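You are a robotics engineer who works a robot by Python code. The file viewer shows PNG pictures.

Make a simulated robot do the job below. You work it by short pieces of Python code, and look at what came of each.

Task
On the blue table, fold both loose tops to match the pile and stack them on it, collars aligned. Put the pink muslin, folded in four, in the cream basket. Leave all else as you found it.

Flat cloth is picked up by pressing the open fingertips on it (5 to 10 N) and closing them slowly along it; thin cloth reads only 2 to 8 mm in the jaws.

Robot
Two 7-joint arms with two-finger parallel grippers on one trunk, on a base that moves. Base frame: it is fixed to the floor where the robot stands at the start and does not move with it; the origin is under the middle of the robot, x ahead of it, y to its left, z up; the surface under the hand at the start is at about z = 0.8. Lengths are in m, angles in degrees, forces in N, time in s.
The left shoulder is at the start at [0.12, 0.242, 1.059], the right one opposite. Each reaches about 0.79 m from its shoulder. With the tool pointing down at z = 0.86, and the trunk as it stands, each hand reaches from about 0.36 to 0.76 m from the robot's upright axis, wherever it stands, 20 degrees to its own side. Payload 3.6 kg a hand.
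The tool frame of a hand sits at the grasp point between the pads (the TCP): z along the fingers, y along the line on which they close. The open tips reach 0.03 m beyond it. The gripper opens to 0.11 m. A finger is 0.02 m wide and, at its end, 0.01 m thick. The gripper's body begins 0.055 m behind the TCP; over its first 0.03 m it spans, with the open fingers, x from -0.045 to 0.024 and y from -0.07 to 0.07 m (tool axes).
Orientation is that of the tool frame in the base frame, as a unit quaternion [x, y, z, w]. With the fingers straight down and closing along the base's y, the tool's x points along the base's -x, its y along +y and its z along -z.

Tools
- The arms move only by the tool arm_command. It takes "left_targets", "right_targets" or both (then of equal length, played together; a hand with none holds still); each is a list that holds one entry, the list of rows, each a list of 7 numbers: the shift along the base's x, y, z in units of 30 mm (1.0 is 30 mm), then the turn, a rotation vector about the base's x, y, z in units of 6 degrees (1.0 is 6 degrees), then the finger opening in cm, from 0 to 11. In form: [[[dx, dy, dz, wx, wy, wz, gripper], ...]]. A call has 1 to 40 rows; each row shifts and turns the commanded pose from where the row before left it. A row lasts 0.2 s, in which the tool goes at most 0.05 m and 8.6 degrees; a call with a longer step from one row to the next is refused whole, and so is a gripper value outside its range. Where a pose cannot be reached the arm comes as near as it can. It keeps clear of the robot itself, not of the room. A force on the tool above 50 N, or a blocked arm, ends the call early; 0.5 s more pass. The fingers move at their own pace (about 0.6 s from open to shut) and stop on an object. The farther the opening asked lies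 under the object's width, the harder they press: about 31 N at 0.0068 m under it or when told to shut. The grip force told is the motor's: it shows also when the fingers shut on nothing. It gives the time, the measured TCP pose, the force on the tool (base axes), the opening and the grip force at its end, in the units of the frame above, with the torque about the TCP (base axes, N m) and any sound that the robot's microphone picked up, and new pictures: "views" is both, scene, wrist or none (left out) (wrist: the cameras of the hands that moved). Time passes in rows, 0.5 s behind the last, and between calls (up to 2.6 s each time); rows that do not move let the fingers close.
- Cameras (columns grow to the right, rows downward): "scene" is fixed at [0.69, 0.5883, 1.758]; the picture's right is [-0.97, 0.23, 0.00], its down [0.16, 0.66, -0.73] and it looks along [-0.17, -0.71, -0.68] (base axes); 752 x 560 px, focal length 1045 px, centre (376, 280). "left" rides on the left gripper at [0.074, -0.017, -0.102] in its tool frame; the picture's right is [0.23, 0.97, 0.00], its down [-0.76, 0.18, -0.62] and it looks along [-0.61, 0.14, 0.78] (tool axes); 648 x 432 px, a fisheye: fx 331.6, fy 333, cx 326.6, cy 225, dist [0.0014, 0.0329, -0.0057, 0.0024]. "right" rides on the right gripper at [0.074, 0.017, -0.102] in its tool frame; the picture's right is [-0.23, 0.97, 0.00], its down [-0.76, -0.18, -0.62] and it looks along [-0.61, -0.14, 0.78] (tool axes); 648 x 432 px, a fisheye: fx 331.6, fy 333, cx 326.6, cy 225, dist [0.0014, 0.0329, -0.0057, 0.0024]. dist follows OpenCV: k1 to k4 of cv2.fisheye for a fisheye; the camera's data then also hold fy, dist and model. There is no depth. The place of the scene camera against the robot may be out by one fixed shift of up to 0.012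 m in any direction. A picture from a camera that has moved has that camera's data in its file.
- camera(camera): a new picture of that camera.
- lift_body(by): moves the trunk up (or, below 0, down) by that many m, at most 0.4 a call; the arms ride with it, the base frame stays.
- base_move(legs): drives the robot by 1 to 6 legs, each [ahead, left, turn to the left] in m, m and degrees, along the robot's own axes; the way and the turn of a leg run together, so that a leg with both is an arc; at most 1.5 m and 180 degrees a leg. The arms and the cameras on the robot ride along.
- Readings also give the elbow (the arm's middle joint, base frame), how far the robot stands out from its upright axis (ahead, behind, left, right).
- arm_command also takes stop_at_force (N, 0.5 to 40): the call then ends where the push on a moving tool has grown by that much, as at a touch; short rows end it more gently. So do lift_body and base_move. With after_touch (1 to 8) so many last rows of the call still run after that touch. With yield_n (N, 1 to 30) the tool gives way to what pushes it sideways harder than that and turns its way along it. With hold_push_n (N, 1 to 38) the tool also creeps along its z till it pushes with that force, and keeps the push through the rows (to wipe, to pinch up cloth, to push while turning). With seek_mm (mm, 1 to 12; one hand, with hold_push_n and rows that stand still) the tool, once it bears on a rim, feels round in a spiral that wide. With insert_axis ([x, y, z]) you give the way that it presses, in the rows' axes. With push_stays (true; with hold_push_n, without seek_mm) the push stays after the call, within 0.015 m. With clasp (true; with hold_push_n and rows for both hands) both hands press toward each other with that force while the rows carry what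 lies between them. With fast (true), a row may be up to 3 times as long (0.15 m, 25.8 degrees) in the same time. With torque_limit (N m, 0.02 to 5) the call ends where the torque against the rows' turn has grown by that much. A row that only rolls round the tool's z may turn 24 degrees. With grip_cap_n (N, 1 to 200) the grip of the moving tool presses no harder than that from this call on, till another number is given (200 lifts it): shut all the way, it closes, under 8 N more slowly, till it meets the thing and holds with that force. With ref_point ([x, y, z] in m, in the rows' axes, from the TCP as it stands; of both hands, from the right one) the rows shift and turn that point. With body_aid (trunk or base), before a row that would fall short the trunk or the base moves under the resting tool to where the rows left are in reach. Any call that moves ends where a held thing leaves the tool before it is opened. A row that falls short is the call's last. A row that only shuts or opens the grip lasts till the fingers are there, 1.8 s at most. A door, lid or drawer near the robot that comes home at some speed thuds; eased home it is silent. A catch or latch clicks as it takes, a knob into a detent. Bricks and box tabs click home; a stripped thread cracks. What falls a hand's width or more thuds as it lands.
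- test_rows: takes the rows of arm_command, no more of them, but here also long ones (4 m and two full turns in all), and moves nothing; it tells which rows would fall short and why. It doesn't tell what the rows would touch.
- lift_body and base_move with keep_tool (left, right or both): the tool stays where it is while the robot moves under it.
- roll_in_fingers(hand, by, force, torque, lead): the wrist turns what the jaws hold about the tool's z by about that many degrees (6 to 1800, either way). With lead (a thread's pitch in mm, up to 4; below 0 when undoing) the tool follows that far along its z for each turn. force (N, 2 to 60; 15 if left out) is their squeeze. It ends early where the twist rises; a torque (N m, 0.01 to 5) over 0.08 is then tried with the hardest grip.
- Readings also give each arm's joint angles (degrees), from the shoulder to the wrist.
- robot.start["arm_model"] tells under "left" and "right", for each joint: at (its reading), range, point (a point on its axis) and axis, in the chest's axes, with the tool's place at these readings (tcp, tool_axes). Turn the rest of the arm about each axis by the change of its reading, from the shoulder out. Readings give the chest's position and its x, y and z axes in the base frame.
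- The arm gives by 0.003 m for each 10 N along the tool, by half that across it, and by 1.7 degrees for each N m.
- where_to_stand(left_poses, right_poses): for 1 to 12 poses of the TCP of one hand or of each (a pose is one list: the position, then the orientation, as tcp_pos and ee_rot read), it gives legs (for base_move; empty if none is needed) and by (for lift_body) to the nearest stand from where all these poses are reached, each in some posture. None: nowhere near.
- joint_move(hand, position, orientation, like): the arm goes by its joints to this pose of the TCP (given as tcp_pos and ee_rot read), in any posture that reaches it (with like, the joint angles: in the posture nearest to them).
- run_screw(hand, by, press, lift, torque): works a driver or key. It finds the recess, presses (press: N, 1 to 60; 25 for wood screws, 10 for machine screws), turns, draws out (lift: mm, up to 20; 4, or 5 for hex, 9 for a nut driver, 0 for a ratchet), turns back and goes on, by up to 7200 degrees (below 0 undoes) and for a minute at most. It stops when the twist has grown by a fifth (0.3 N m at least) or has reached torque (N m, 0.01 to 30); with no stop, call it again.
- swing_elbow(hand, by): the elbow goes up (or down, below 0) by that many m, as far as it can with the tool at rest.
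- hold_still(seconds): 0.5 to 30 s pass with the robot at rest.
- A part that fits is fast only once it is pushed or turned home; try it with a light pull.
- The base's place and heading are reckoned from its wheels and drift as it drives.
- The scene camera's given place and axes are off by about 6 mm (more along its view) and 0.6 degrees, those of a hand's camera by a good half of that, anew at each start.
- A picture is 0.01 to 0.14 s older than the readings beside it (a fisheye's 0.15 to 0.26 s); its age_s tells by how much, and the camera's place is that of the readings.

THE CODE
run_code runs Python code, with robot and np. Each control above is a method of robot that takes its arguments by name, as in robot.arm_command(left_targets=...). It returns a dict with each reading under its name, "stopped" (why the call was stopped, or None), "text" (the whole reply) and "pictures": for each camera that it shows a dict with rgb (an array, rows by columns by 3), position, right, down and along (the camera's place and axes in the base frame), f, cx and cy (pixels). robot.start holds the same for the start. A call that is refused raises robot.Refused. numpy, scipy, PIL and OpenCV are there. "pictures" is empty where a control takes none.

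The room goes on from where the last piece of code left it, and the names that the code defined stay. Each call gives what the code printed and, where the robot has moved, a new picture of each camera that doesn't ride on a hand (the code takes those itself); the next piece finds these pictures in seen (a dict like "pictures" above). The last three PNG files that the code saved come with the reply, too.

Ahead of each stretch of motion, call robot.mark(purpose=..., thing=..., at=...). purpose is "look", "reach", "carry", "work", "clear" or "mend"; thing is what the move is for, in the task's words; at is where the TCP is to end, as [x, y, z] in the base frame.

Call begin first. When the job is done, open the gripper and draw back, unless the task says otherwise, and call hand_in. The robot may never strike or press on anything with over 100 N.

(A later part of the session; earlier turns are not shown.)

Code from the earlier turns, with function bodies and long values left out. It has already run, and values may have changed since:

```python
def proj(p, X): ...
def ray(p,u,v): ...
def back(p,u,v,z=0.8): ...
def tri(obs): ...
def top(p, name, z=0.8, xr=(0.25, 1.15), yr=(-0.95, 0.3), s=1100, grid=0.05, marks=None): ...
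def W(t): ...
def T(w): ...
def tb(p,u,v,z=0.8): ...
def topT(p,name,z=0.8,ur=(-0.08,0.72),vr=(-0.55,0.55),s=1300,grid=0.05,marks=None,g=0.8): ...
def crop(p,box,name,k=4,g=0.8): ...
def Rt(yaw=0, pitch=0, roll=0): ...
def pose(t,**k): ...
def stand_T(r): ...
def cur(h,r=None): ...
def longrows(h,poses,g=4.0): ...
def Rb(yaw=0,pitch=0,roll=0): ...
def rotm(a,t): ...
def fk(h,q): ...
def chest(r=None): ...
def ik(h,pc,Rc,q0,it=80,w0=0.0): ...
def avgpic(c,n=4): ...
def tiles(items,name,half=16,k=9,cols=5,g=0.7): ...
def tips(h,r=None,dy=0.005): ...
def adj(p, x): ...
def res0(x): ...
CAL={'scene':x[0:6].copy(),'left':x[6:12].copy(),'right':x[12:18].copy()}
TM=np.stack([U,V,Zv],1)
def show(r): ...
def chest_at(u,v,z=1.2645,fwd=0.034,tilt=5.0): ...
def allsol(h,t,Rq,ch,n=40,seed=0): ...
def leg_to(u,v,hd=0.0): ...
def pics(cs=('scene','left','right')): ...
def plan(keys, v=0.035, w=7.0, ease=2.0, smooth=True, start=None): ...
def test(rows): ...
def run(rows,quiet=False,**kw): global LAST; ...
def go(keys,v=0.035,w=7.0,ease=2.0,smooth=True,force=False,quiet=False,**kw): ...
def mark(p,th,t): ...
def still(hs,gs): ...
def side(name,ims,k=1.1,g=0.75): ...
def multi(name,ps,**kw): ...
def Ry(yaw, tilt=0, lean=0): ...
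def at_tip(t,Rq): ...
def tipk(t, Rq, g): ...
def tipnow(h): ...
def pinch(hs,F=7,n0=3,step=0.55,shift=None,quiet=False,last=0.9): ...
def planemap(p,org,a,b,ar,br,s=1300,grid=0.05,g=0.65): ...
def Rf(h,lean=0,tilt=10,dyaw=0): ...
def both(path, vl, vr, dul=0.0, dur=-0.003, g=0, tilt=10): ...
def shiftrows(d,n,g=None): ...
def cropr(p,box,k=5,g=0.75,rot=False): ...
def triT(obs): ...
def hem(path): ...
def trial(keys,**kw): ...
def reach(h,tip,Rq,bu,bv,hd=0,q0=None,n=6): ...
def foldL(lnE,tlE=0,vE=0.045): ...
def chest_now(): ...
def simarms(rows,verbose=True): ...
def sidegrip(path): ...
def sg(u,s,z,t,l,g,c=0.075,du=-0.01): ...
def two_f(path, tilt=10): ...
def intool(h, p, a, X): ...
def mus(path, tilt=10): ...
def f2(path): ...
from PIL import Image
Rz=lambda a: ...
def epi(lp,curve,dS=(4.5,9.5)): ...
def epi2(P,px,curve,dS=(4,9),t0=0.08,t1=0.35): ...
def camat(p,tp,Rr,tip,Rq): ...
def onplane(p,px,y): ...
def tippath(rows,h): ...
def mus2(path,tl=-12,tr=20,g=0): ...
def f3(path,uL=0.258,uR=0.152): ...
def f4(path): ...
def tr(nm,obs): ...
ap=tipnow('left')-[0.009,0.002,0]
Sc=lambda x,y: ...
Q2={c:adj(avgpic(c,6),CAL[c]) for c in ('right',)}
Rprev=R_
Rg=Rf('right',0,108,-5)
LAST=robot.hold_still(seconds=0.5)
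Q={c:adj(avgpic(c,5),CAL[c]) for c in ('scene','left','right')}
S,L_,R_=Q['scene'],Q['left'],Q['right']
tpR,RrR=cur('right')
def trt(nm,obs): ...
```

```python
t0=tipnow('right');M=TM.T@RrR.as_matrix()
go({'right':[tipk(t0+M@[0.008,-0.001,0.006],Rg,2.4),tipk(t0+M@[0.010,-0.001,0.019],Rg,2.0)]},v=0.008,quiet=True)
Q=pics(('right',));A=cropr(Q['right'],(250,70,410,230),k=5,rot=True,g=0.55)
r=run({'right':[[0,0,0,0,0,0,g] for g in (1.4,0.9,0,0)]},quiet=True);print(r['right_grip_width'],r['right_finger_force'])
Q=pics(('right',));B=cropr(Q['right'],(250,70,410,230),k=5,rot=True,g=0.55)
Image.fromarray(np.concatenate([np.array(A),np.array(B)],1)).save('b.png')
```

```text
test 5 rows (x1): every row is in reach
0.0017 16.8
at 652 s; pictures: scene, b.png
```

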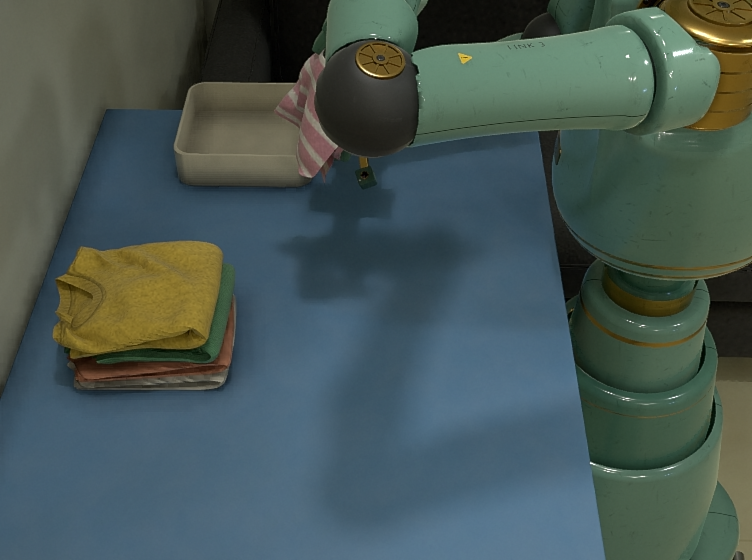

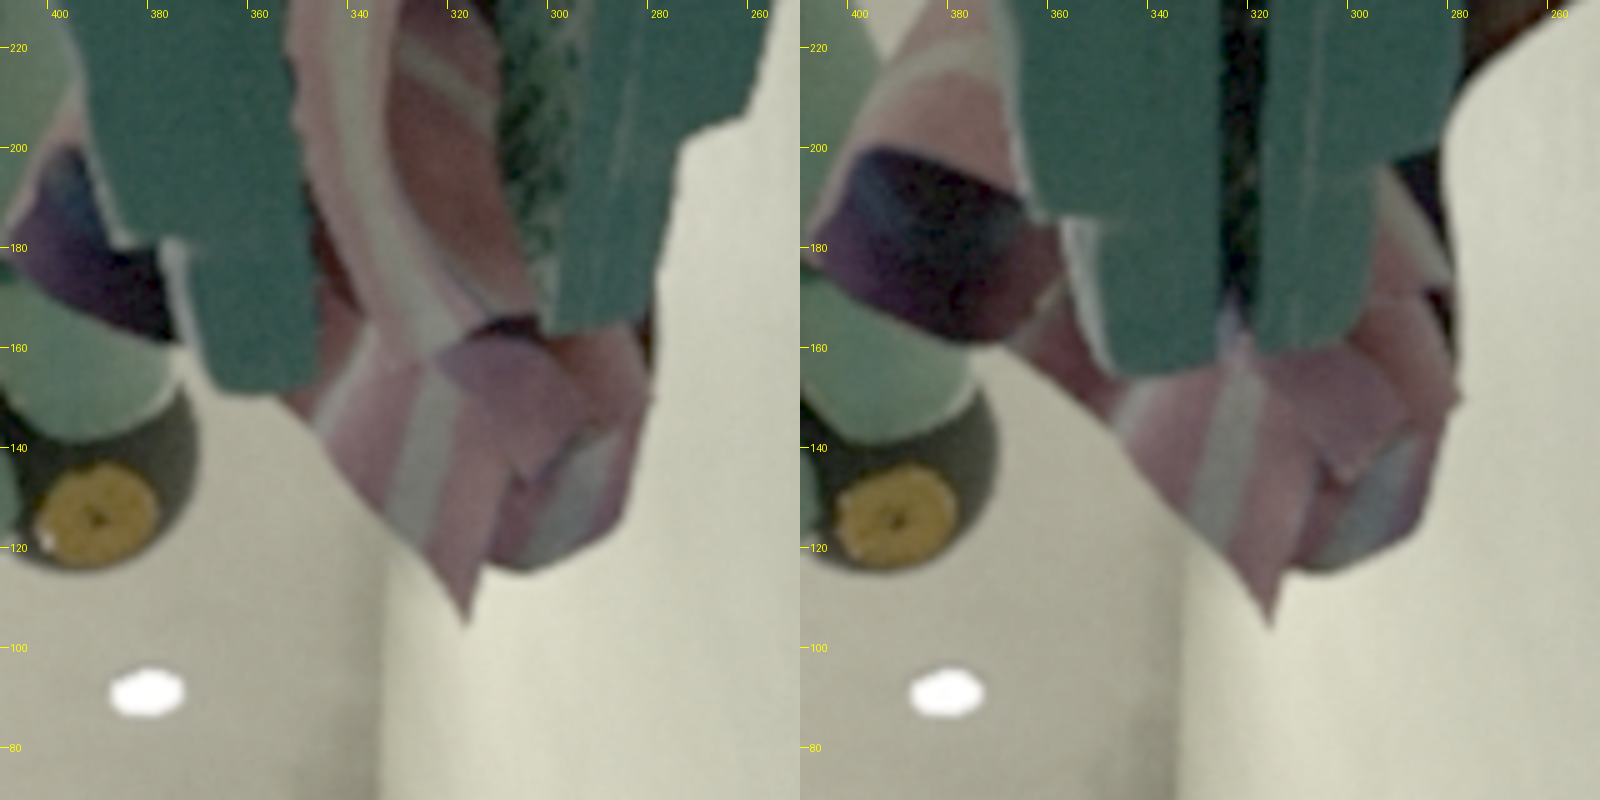

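```python
k={'right':[tipk([0.285,-0.135,1.01],Rf('right',0,88,-4),0),tipk([0.29,-0.17,1.095],Rf('right',0,48,-2),0),tipk([0.297,-0.165,1.195],Rf('right',5,5,0),0)],
   'left':[tipk([0.305,-0.03,1.135],Ry(-95,0,28),0),tipk([0.305,-0.018,1.10],Ry(-93,8,18),0),tipk([0.305,-0.05,1.075],Ry(-90,28,5),0)]}
rows=plan(k,v=0.022,w=6.5,ease=2);simarms(rows)
print(np.linalg.norm(tippath(rows,'left')-tippath(rows,'right'),axis=1).round(3))
go(k,v=0.022,w=6.5,ease=2,quiet=True);print(LAST['right_grip_width'],LAST['left_grip_width'])
run({'left':[[0,0,0,0,0,0,1.5],[0,0,0,0,0,0,2.5]]},quiet=True)
go({'left':[tipk([0.30,0.0,1.05],Ry(-90,42,2),3.0),tipk([0.29,0.0,0.98],Ry(-90,60,0),4.5)]},v=0.025,quiet=True)
LAST=robot.hold_still(seconds=2.5);print(LAST['right_grip_width'])
Q={c:adj(avgpic(c,3),CAL[c]) for c in ('scene','left','right')};S,L_,R_=Q['scene'],Q['left'],Q['right']
cropr(L_,(200,20,440,290),k=4,rot=True,g=0.6).save('a.png')
cropr(R_,(200,0,460,240),k=4,rot=True,g=0.6).save('b.png')
cropr(S,(260,0,420,220),k=5).save('c.png')
```

```text
min arm-arm 0.174 at row 18 [ 0.3  -0.01  1.14] [ 0.29 -0.17  1.22]
[0.174 0.171 0.168 0.165 0.159 0.155 0.152 0.151 0.151 0.152 0.153 0.154 0.155 0.156 0.159 0.162 0.165 0.166]
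test 18 rows (x1): every row is in reach
0.0017 0.0017
test 8 rows (x1): every row is in reach
0.0017
at 664 s; pictures: scene, a.png, b.png, c.png
```

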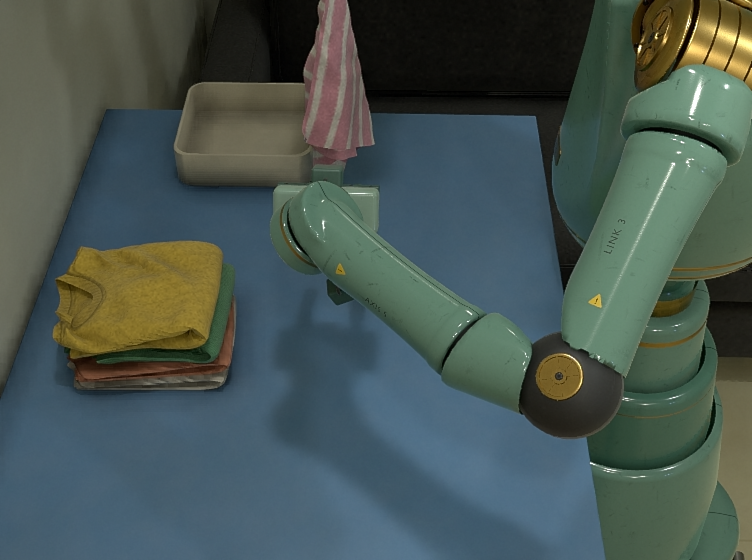

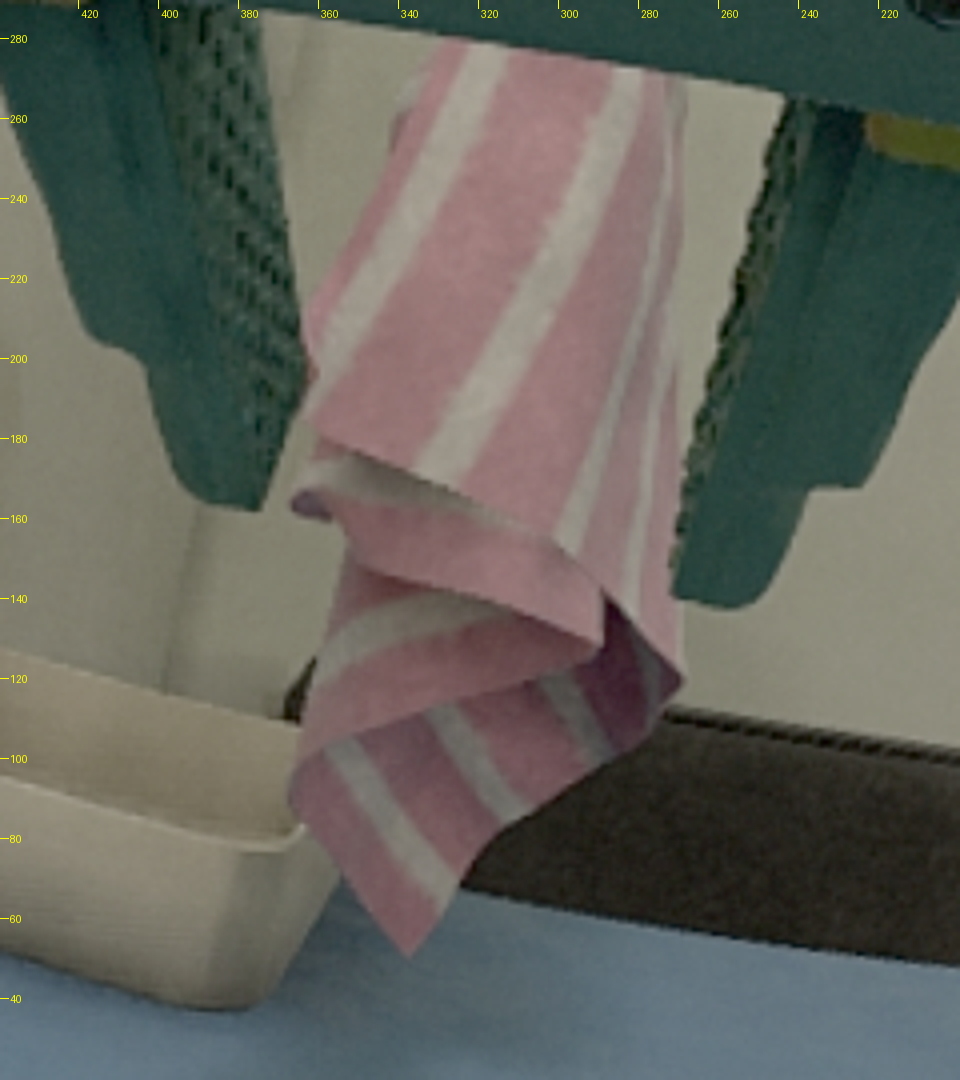

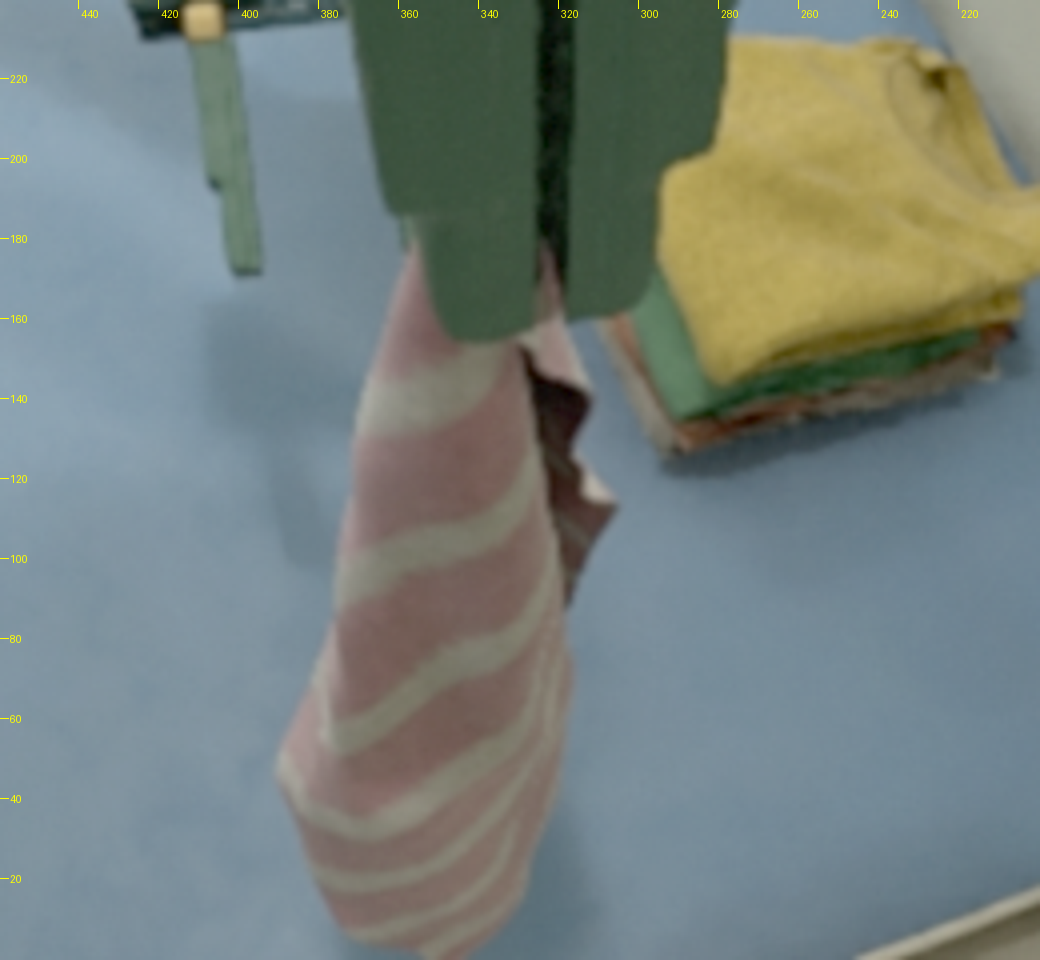

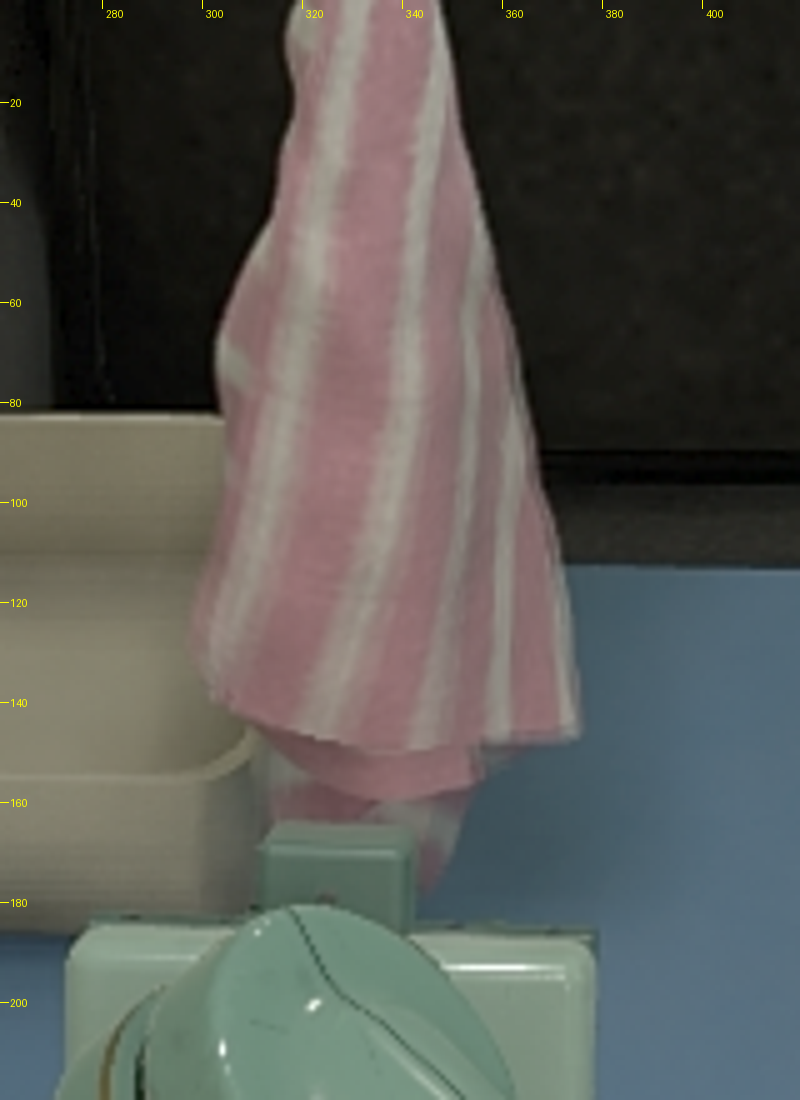

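```python
LAST=robot.hold_still(seconds=3)
Q={c:adj(avgpic(c,3),CAL[c]) for c in ('scene','left','right')};S,L_,R_=Q['scene'],Q['left'],Q['right']
cropr(L_,(260,100,400,280),k=6,rot=True,g=0.6).save('a.png')
cropr(S,(280,40,390,180),k=8).save('c.png')
cropr(R_,(280,60,400,200),k=7,rot=True,g=0.6).save('b.png')
```

```text
at 667 s; pictures: scene, a.png, c.png, b.png
```

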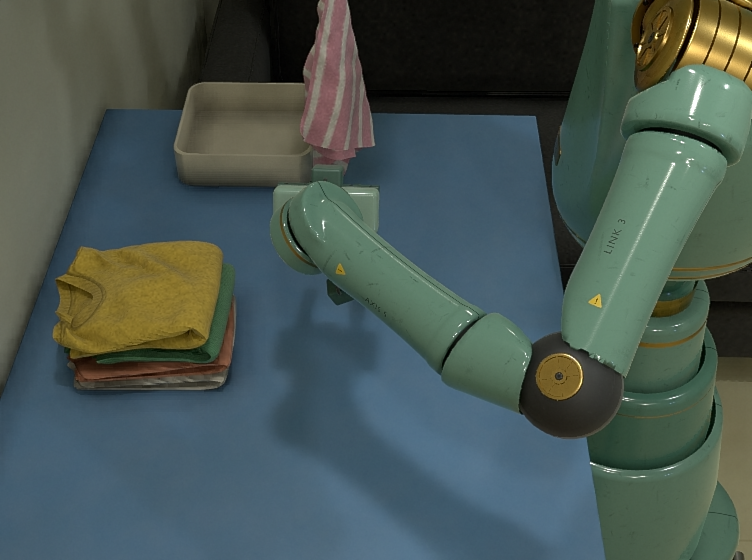

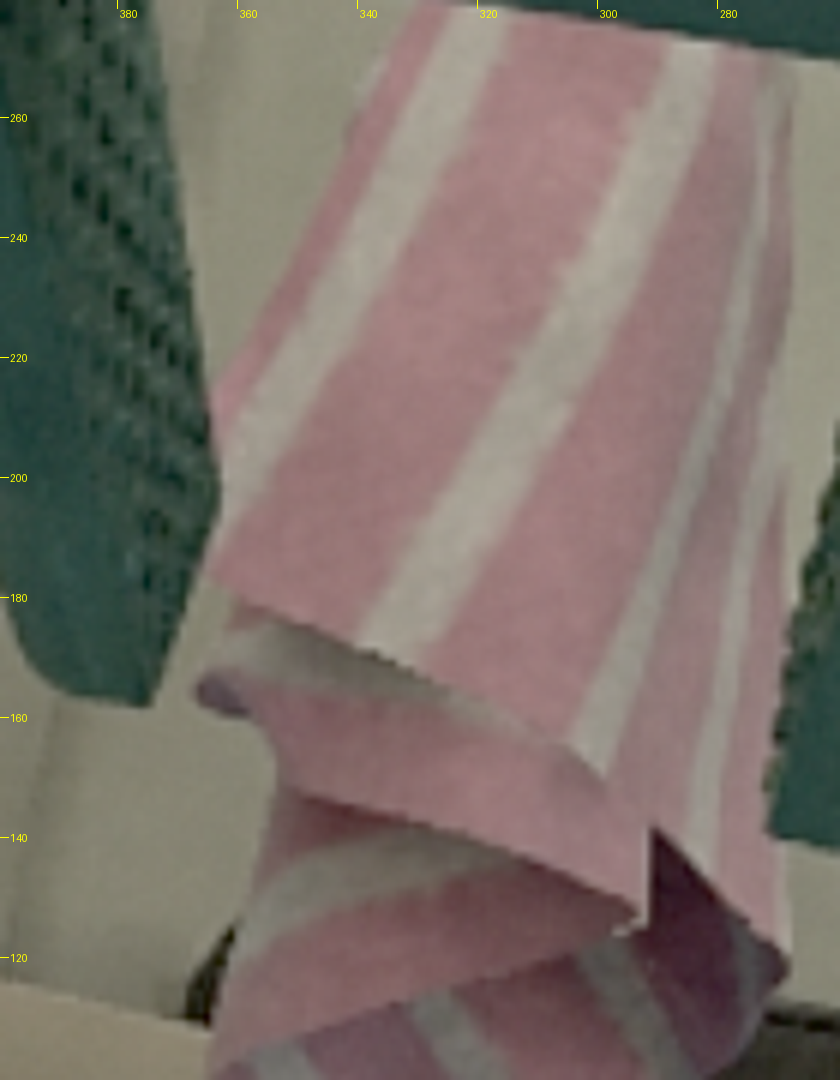

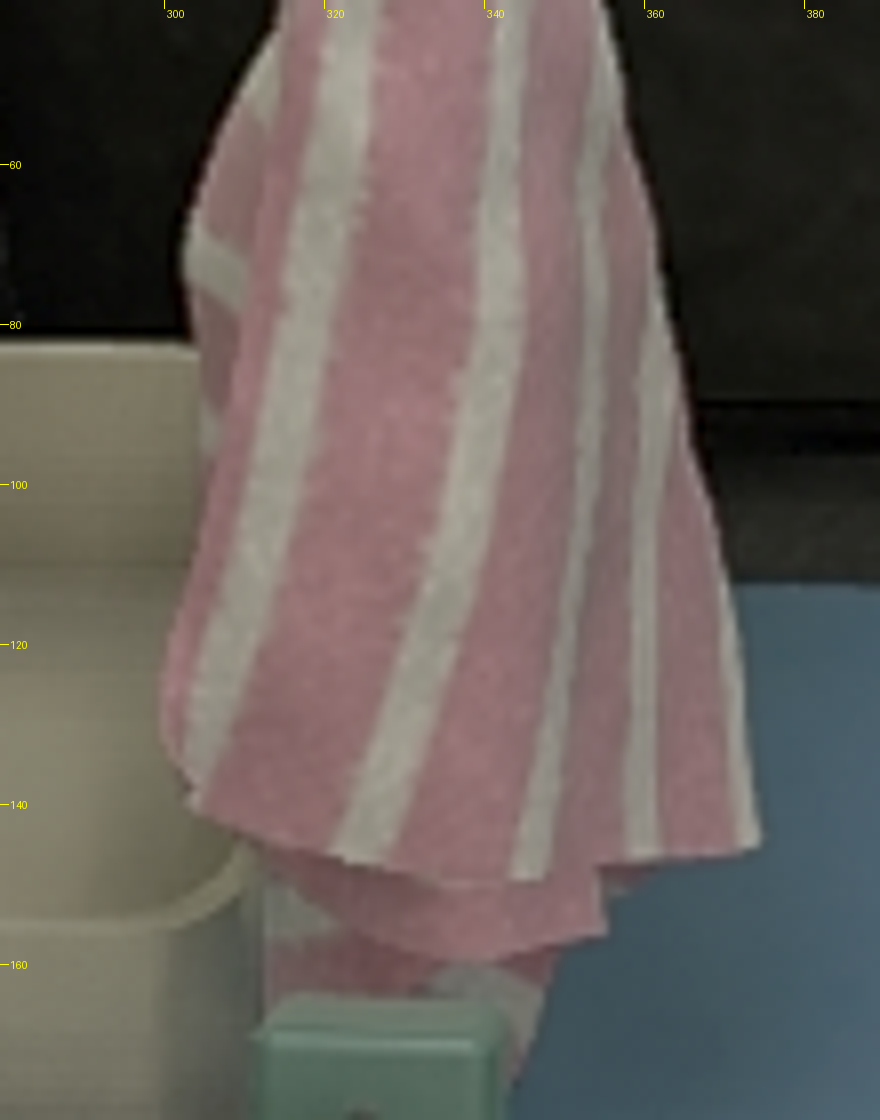

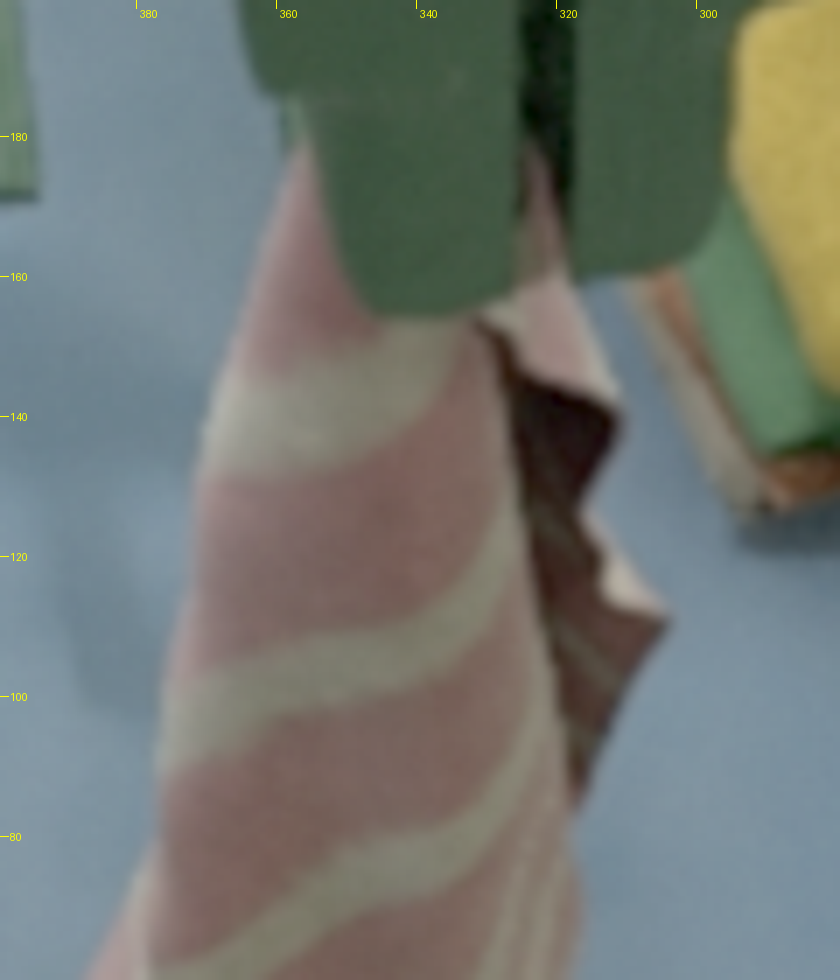

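```python
ap=tipnow('right');Sc=lambda x,y:(S,x+4.5,y+9.5)
tr('C~',[Sc(303.5,140),(L_,365,185)])
tr('st8',[Sc(325,146.5),(L_,335,170)])
tr('st7',[Sc(346,149.5),(L_,302,153)])
tr('st6',[Sc(360,147),(L_,283,133)])
tr('bend',[Sc(374,145),(L_,268,119)])
tr('Alobe',[Sc(355,156),(L_,293,125)])
tr('A?',[Sc(313,150),(L_,366,164)])
Rr0=cur('right')[1]
for rot in (80,100,120):
    print(rot,trial({'right':[tipk(ap,Rz(rot/2)*Rr0,0),tipk(ap+[0,0.01,0],Rz(rot)*Rr0,0)]}))
print(LAST['right joints allow a turn about the tool\'s z of'])
```

```text
C~ [ 0.3339 -0.0993  0.9828] [[-2.0, 0.0], [-3.0, -0.0]] r 0.225
st8 [ 0.3079 -0.0959  0.9762] [[-2.0, 0.0], [-4.0, -0.0]] r 0.229
st7 [ 0.282  -0.1022  0.9678] [[-2.0, -0.0], [-3.0, -1.0]] r 0.236
st6 [ 0.2647 -0.1283  0.9526] [[-1.0, -0.0], [-2.0, -1.0]] r 0.247
bend [ 0.2477 -0.1505  0.9398] [[-2.0, -0.0], [-2.0, -1.0]] r 0.26
Alobe [ 0.2713 -0.1181  0.9459] [[-2.0, -0.0], [-2.0, -1.0]] r 0.254
A? [ 0.3266 -0.0967  0.968 ] [[-5.0, 1.0], [-8.0, -0.0]] r 0.238
test 14 rows (x1): every row is in reach
80 True
test 17 rows (x1): every row is in reach
100 True
test 20 rows (x1): every row is in reach
120 True
Traceback (most recent call last):
  File "code233", line 12, in <module>
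    print(LAST['right joints allow a turn about the tool\'s z of'])
          ~~~~^^^^^^^^^^^^^^^^^^^^^^^^^^^^^^^^^^^^^^^^^^^^^^^^^^^^
KeyError: "right joints allow a turn about the tool's z of"
at 667 s; pictures: scene
```

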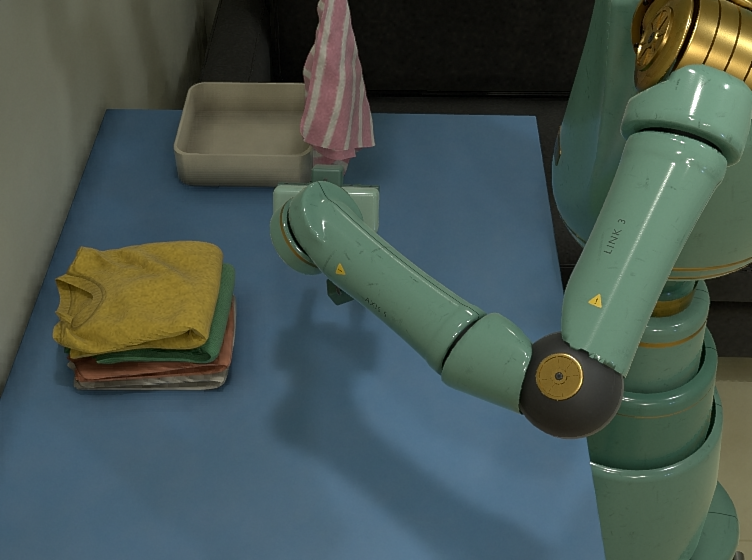

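```python
A1=np.array([0.33,-0.15,1.195])
k={'right':[tipk((ap+A1)/2,Rz(50)*Rr0,0),tipk(A1,Rz(100)*Rr0,0)],
   'left':[tipk([0.28,-0.01,0.995],Ry(-95,63,0),3.8),tipk([0.272,-0.06,1.0],Ry(-100,66,0),3.2)]}
simarms(plan(k,w=6))
mark('reach','pink muslin',[0.26,-0.135,0.985])
go(k,w=6,ease=3,quiet=True)
LAST=robot.hold_still(seconds=3)
Q={c:adj(avgpic(c,3),CAL[c]) for c in ('scene','left','right')};S,L_,R_=Q['scene'],Q['left'],Q['right']
cropr(S,(280,20,420,190),k=6).save('c.png')
cropr(L_,(240,40,460,290),k=4,rot=True,g=0.6).save('a.png')
cropr(R_,(250,0,430,220),k=4,rot=True,g=0.6).save('b.png')
```

```text
min arm-arm 0.250 at row 19 [ 0.28 -0.03  1.01] [ 0.33 -0.15  1.22]
test 20 rows (x1): every row is in reach
at 675 s; pictures: scene, c.png, a.png, b.png
```

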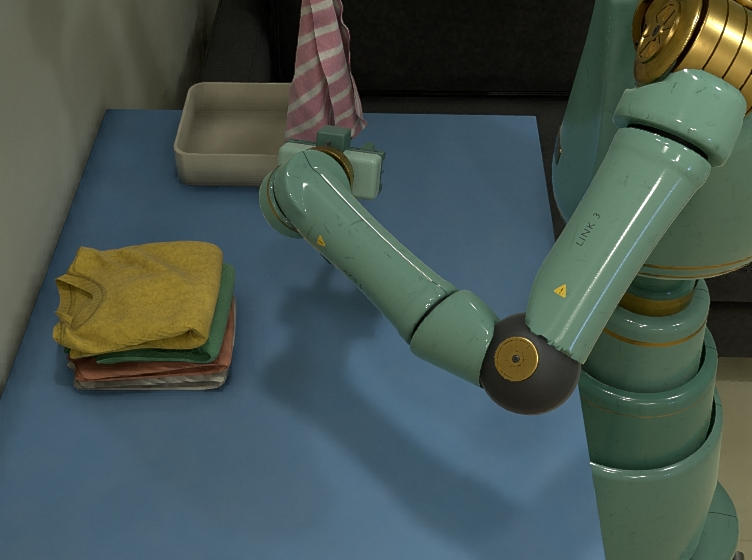

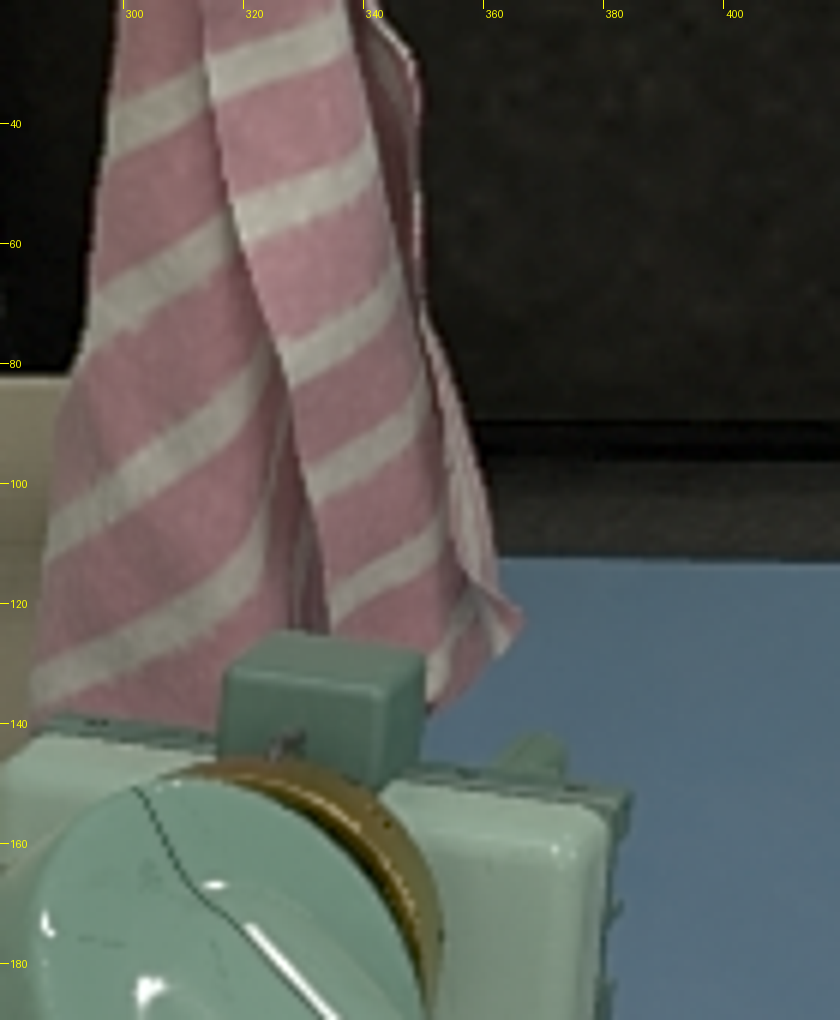

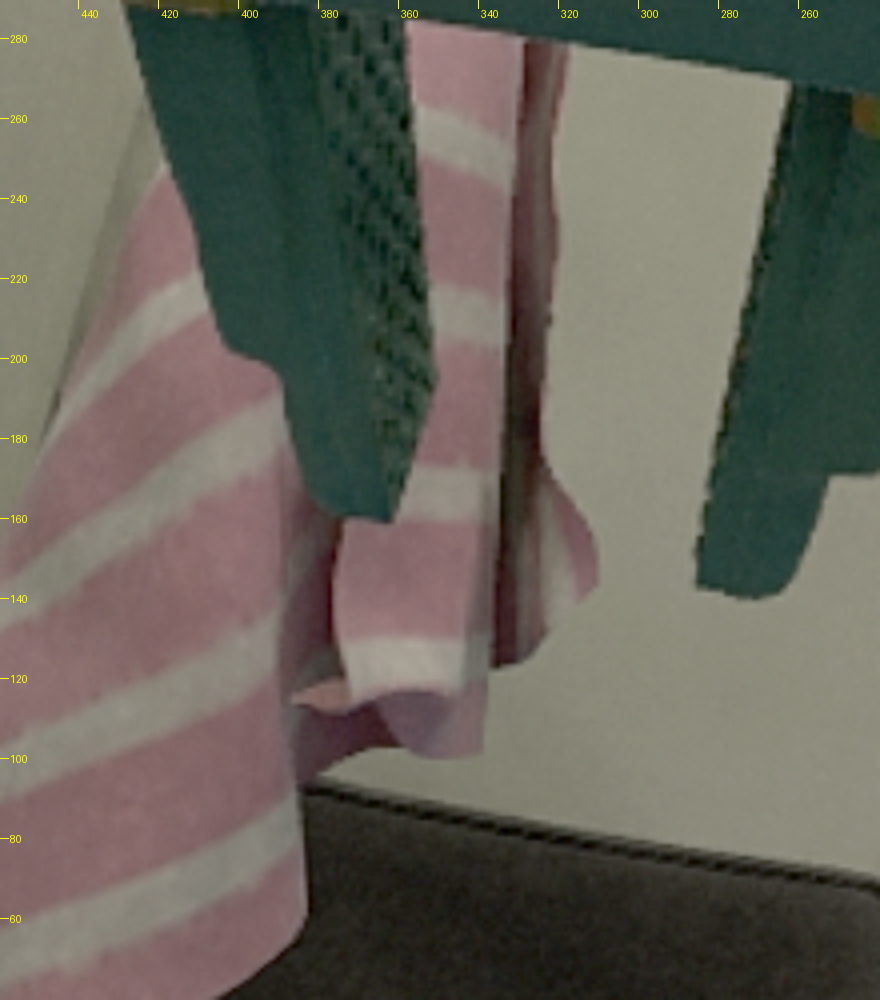

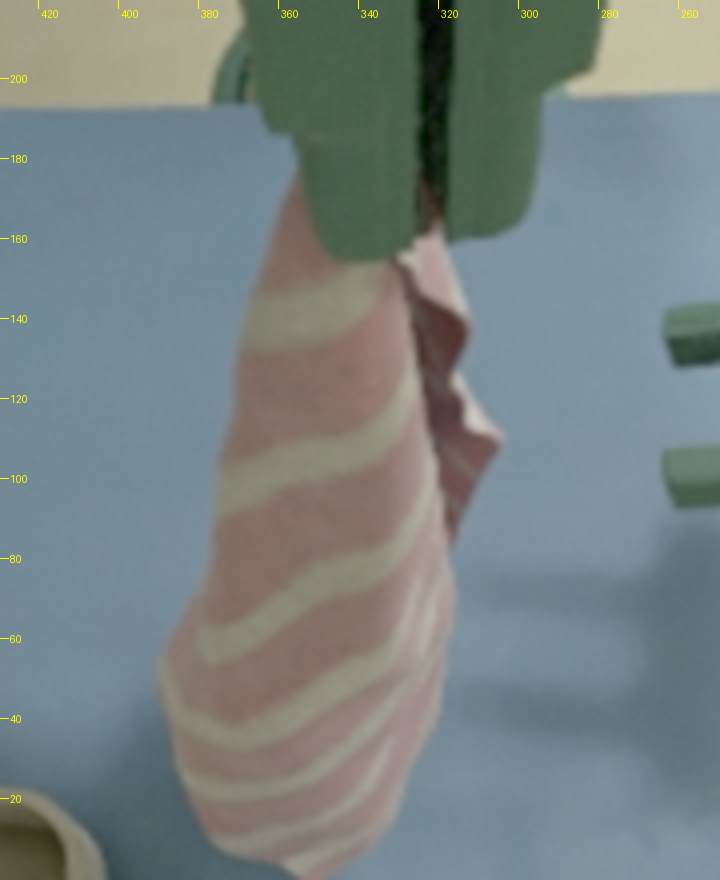

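```python
ap=tipnow('right');tpR,RrR=cur('left')
trt('C tip',[Sc(366.5,123),(L_,310,145)])
trt('C tip R',[(R_,303.5,110),(L_,310,145)])
trt('C st',[Sc(362.5,128.5),(L_,319,136)])
trt('C edge',[Sc(350,72),(L_,322,215)])
trt('A st2 R',[Sc(352,108),(L_,337,166)])
trt('A st2 L',[Sc(335,120),(L_,368,168)])
trt('A st3 R',[Sc(349,85),(L_,335,210)])
trt('A st4 R',[Sc(344,66),(L_,333,248)])
cropr(L_,(295,90,395,200),k=9,rot=True,g=0.55).save('a.png')
cropr(S,(335,60,385,145),k=11).save('c.png')
```

```text
C tip [ 0.2565 -0.1275  0.9909] [[-1.0, -0.0], [-2.0, -1.0]] r 0.218 tool [-0.02  -0.004  0.097] [365. 124.]
C tip R [ 0.2638 -0.1101  0.9893] [[-0.0, 3.0], [6.0, -2.0]] r 0.22 tool [-0.011  0.     0.081] [359. 133.]
C st [ 0.2614 -0.1252  0.9841] [[-1.0, -0.0], [-2.0, -1.0]] r 0.223 tool [-0.012  0.001  0.097] [361. 130.]
C edge [ 0.2748 -0.1613  1.0426] [[1.0, 0.0], [2.0, 0.0]] r 0.162 tool [-0.079  0.02   0.104] [351.  74.]
A st2 R [ 0.2755 -0.1434  1.0019] [[-2.0, -0.0], [-3.0, -1.0]] r 0.2 tool [-0.035  0.018  0.104] [350. 109.]
A st2 L [ 0.2958 -0.1226  0.9977] [[-2.0, 0.0], [-3.0, -1.0]] r 0.202 tool [-0.021  0.034  0.084] [333. 121.]
A st3 R [ 0.2798 -0.1471  1.0334] [[-2.0, -0.0], [-4.0, -1.0]] r 0.169 tool [-0.065  0.022  0.094] [347.  86.]
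A st4 R [ 0.2849 -0.1457  1.0614] [[-2.0, -0.0], [-3.0, -1.0]] r 0.141 tool [-0.089  0.027  0.081] [342.  67.]
at 675 s; pictures: a.png, c.png
```

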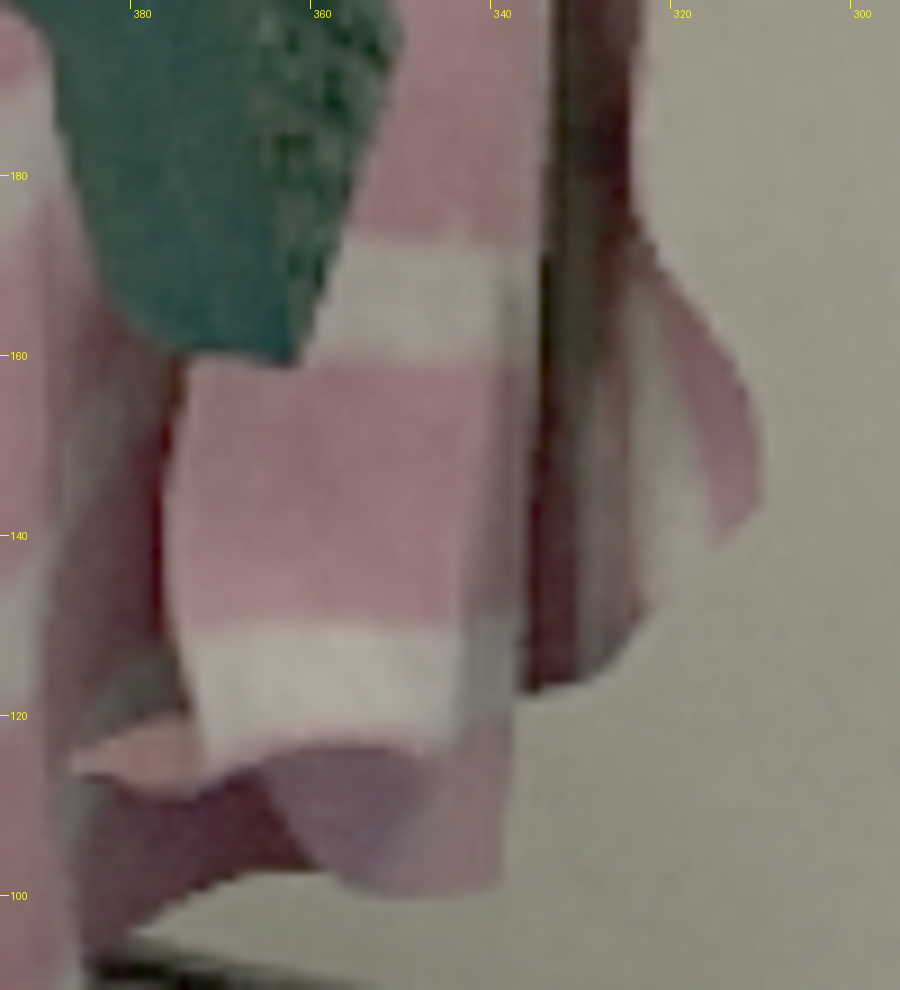

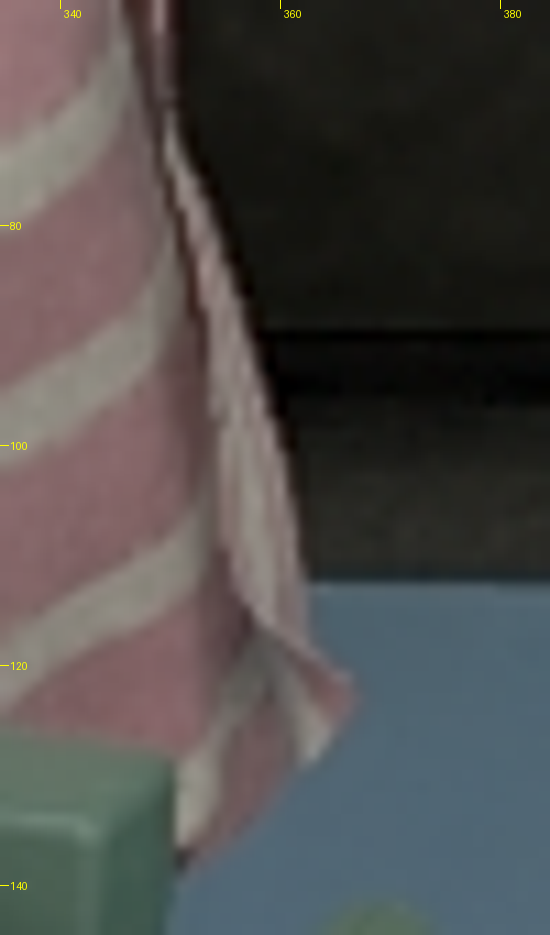

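```python
Lprev=L_
Rg=Ry(-93,70,0)
go({'left':[tipk([0.251,-0.098,1.005],Rg,3.0)]},v=0.018,quiet=True)
LAST=robot.hold_still(seconds=0.5)
Q={c:adj(avgpic(c,3),CAL[c]) for c in ('scene','left','right')};S,L_,R_=Q['scene'],Q['left'],Q['right']
cropr(L_,(270,70,420,240),k=6,rot=True,g=0.55).save('a.png')
cropr(R_,(250,60,370,180),k=7,rot=True,g=0.6).save('b.png')
```

```text
test 5 rows (x1): every row is in reach
at 677 s; pictures: scene, a.png, b.png
```

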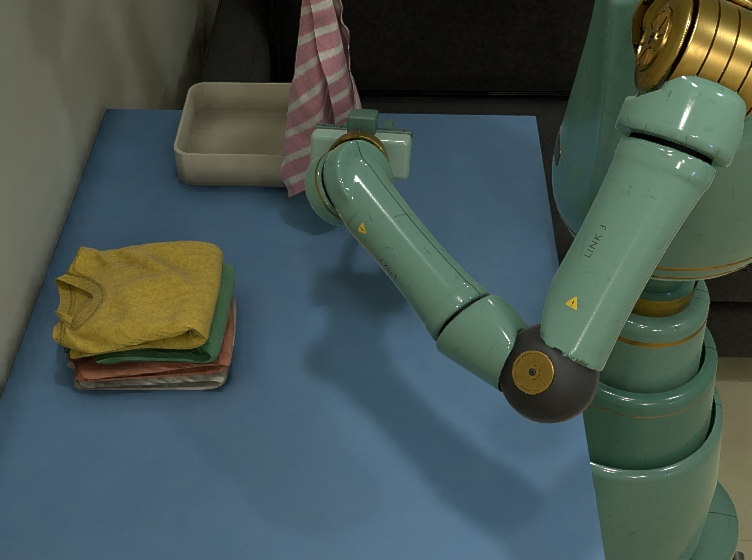

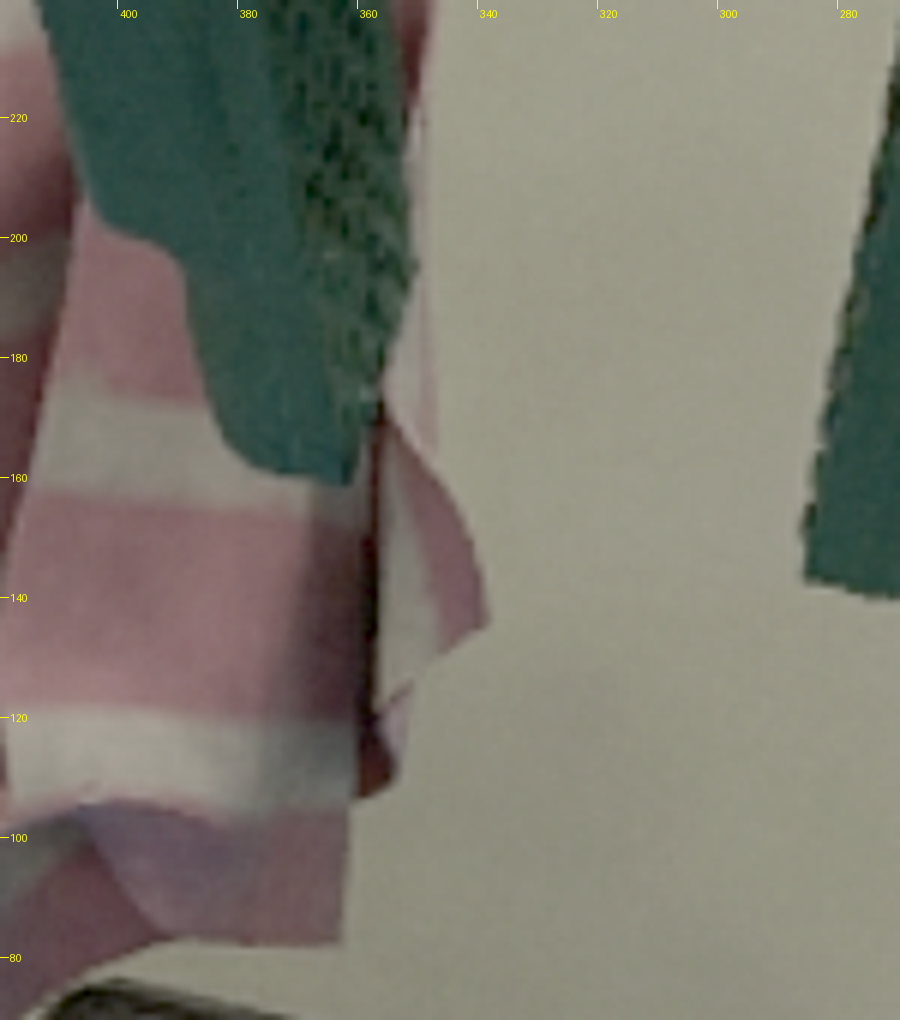

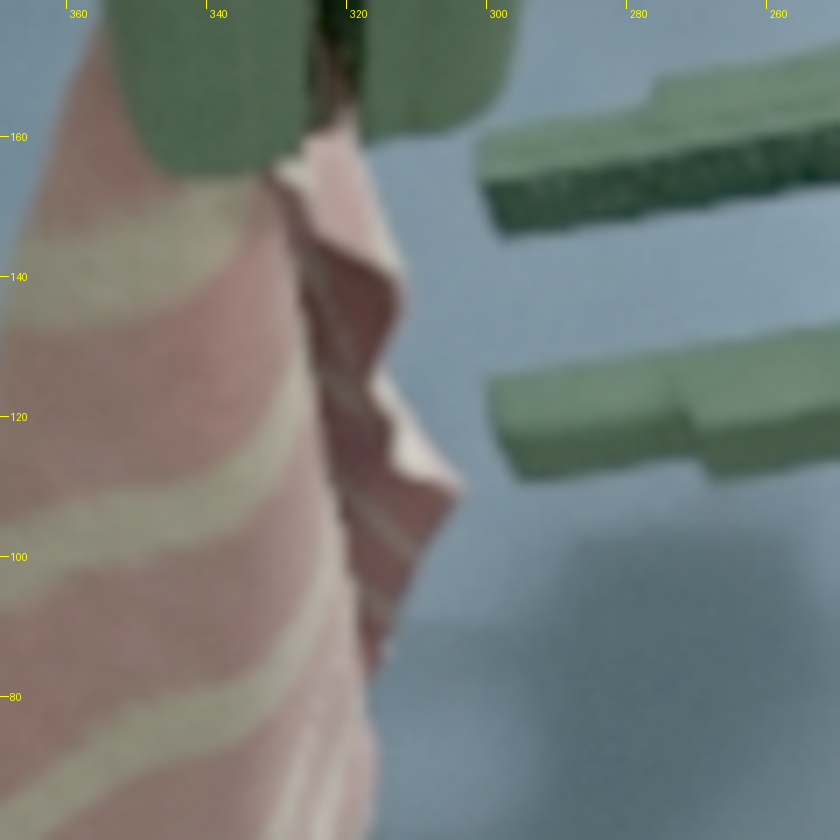

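```python
tpR,RrR=cur('left')
trt('C tip',[(Lprev,310,145),(L_,338.5,136)])
trt('C tip+S',[(Lprev,310,145),(L_,338.5,136),Sc(366.5,123)])
trt('st end',[(Lprev,315,139),(L_,346,131)])
trt('kink',[(Lprev,325,174),(L_,355,171)])
trt('A ridge',[(Lprev,343,130),(L_,375,119)])
trt('A L',[(Lprev,373,130),(L_,418,122)])
for px in ((338.5,136),(355,171),(357,140),(360,140),(374,140)):
    d=ray(L_,*px);d/=np.linalg.norm(d);o=np.asarray(L_['position'])
    print(px,[np.round(RrR.inv().apply(o+t*d-tpR),3).tolist() for t in (0.165,0.18,0.195,0.21)])
```

```text
C tip [ 0.2588 -0.1232  0.9907] [[0.0, -1.0], [-0.0, 1.0]] r 0.218 tool [0.006 0.009 0.058] [363. 126.]
C tip+S [ 0.2574 -0.1272  0.9908] [[-1.0, -1.0], [-3.0, -0.0], [-2.0, -0.0]] r 0.218 tool [0.005 0.008 0.062] [364. 124.]
st end [ 0.2617 -0.1184  0.9868] [[0.0, -0.0], [-0.0, 0.0]] r 0.221 tool [0.012 0.011 0.055] [361. 131.]
kink [ 0.2718 -0.1274  1.0073] [[0.0, -1.0], [-0.0, 1.0]] r 0.198 tool [-0.011  0.022  0.055] [353. 113.]
A ridge [ 0.2769 -0.1333  0.9771] [[0.0, -0.0], [-0.0, 0.0]] r 0.225 tool [0.016 0.027 0.071] [349. 130.]
A L [ 0.2954 -0.1142  0.9739] [[0.0, -0.0], [-0.0, 0.0]] r 0.226 tool [0.026 0.045 0.053] [334. 141.]
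(338.5, 136) [[0.009, 0.008, 0.051], [0.004, 0.01, 0.065], [-0.002, 0.012, 0.079], [-0.008, 0.013, 0.093]]
(355, 171) [[-0.004, 0.019, 0.043], [-0.011, 0.022, 0.056], [-0.017, 0.025, 0.069], [-0.024, 0.028, 0.082]]
(357, 140) [[0.01, 0.017, 0.05], [0.004, 0.02, 0.064], [-0.001, 0.022, 0.077], [-0.007, 0.025, 0.091]]
(360, 140) [[0.01, 0.019, 0.05], [0.005, 0.021, 0.064], [-0.001, 0.024, 0.077], [-0.006, 0.027, 0.091]]
(374, 140) [[0.012, 0.025, 0.049], [0.007, 0.028, 0.063], [0.001, 0.032, 0.076], [-0.004, 0.035, 0.09]]
at 677 s; pictures: none, as the robot has not moved
```

```python
Lprev=L_
Rg=Ry(-52,60,0);zt=TM.T@Rg.apply([0,0,1]);g=np.array([0.272,-0.1385,0.9915])
go({'left':[tipk(g-0.038*zt,Rg,2.3)]},v=0.012,w=6,quiet=True)
LAST=robot.hold_still(seconds=0.5)
Q={c:adj(avgpic(c,3),CAL[c]) for c in ('scene','left','right')};S,L_,R_=Q['scene'],Q['left'],Q['right']
cropr(L_,(260,60,410,230),k=6,rot=True,g=0.55).save('a.png')
cropr(S,(335,70,410,150),k=11).save('c.png')
tpR,RrR=cur('left');print(proj(L_,W([0.258,-0.124,0.991])))
```

```text
test 10 rows (x1): every row is in reach
[320.9027 131.0017]
at 680 s; pictures: scene, a.png, c.png
```

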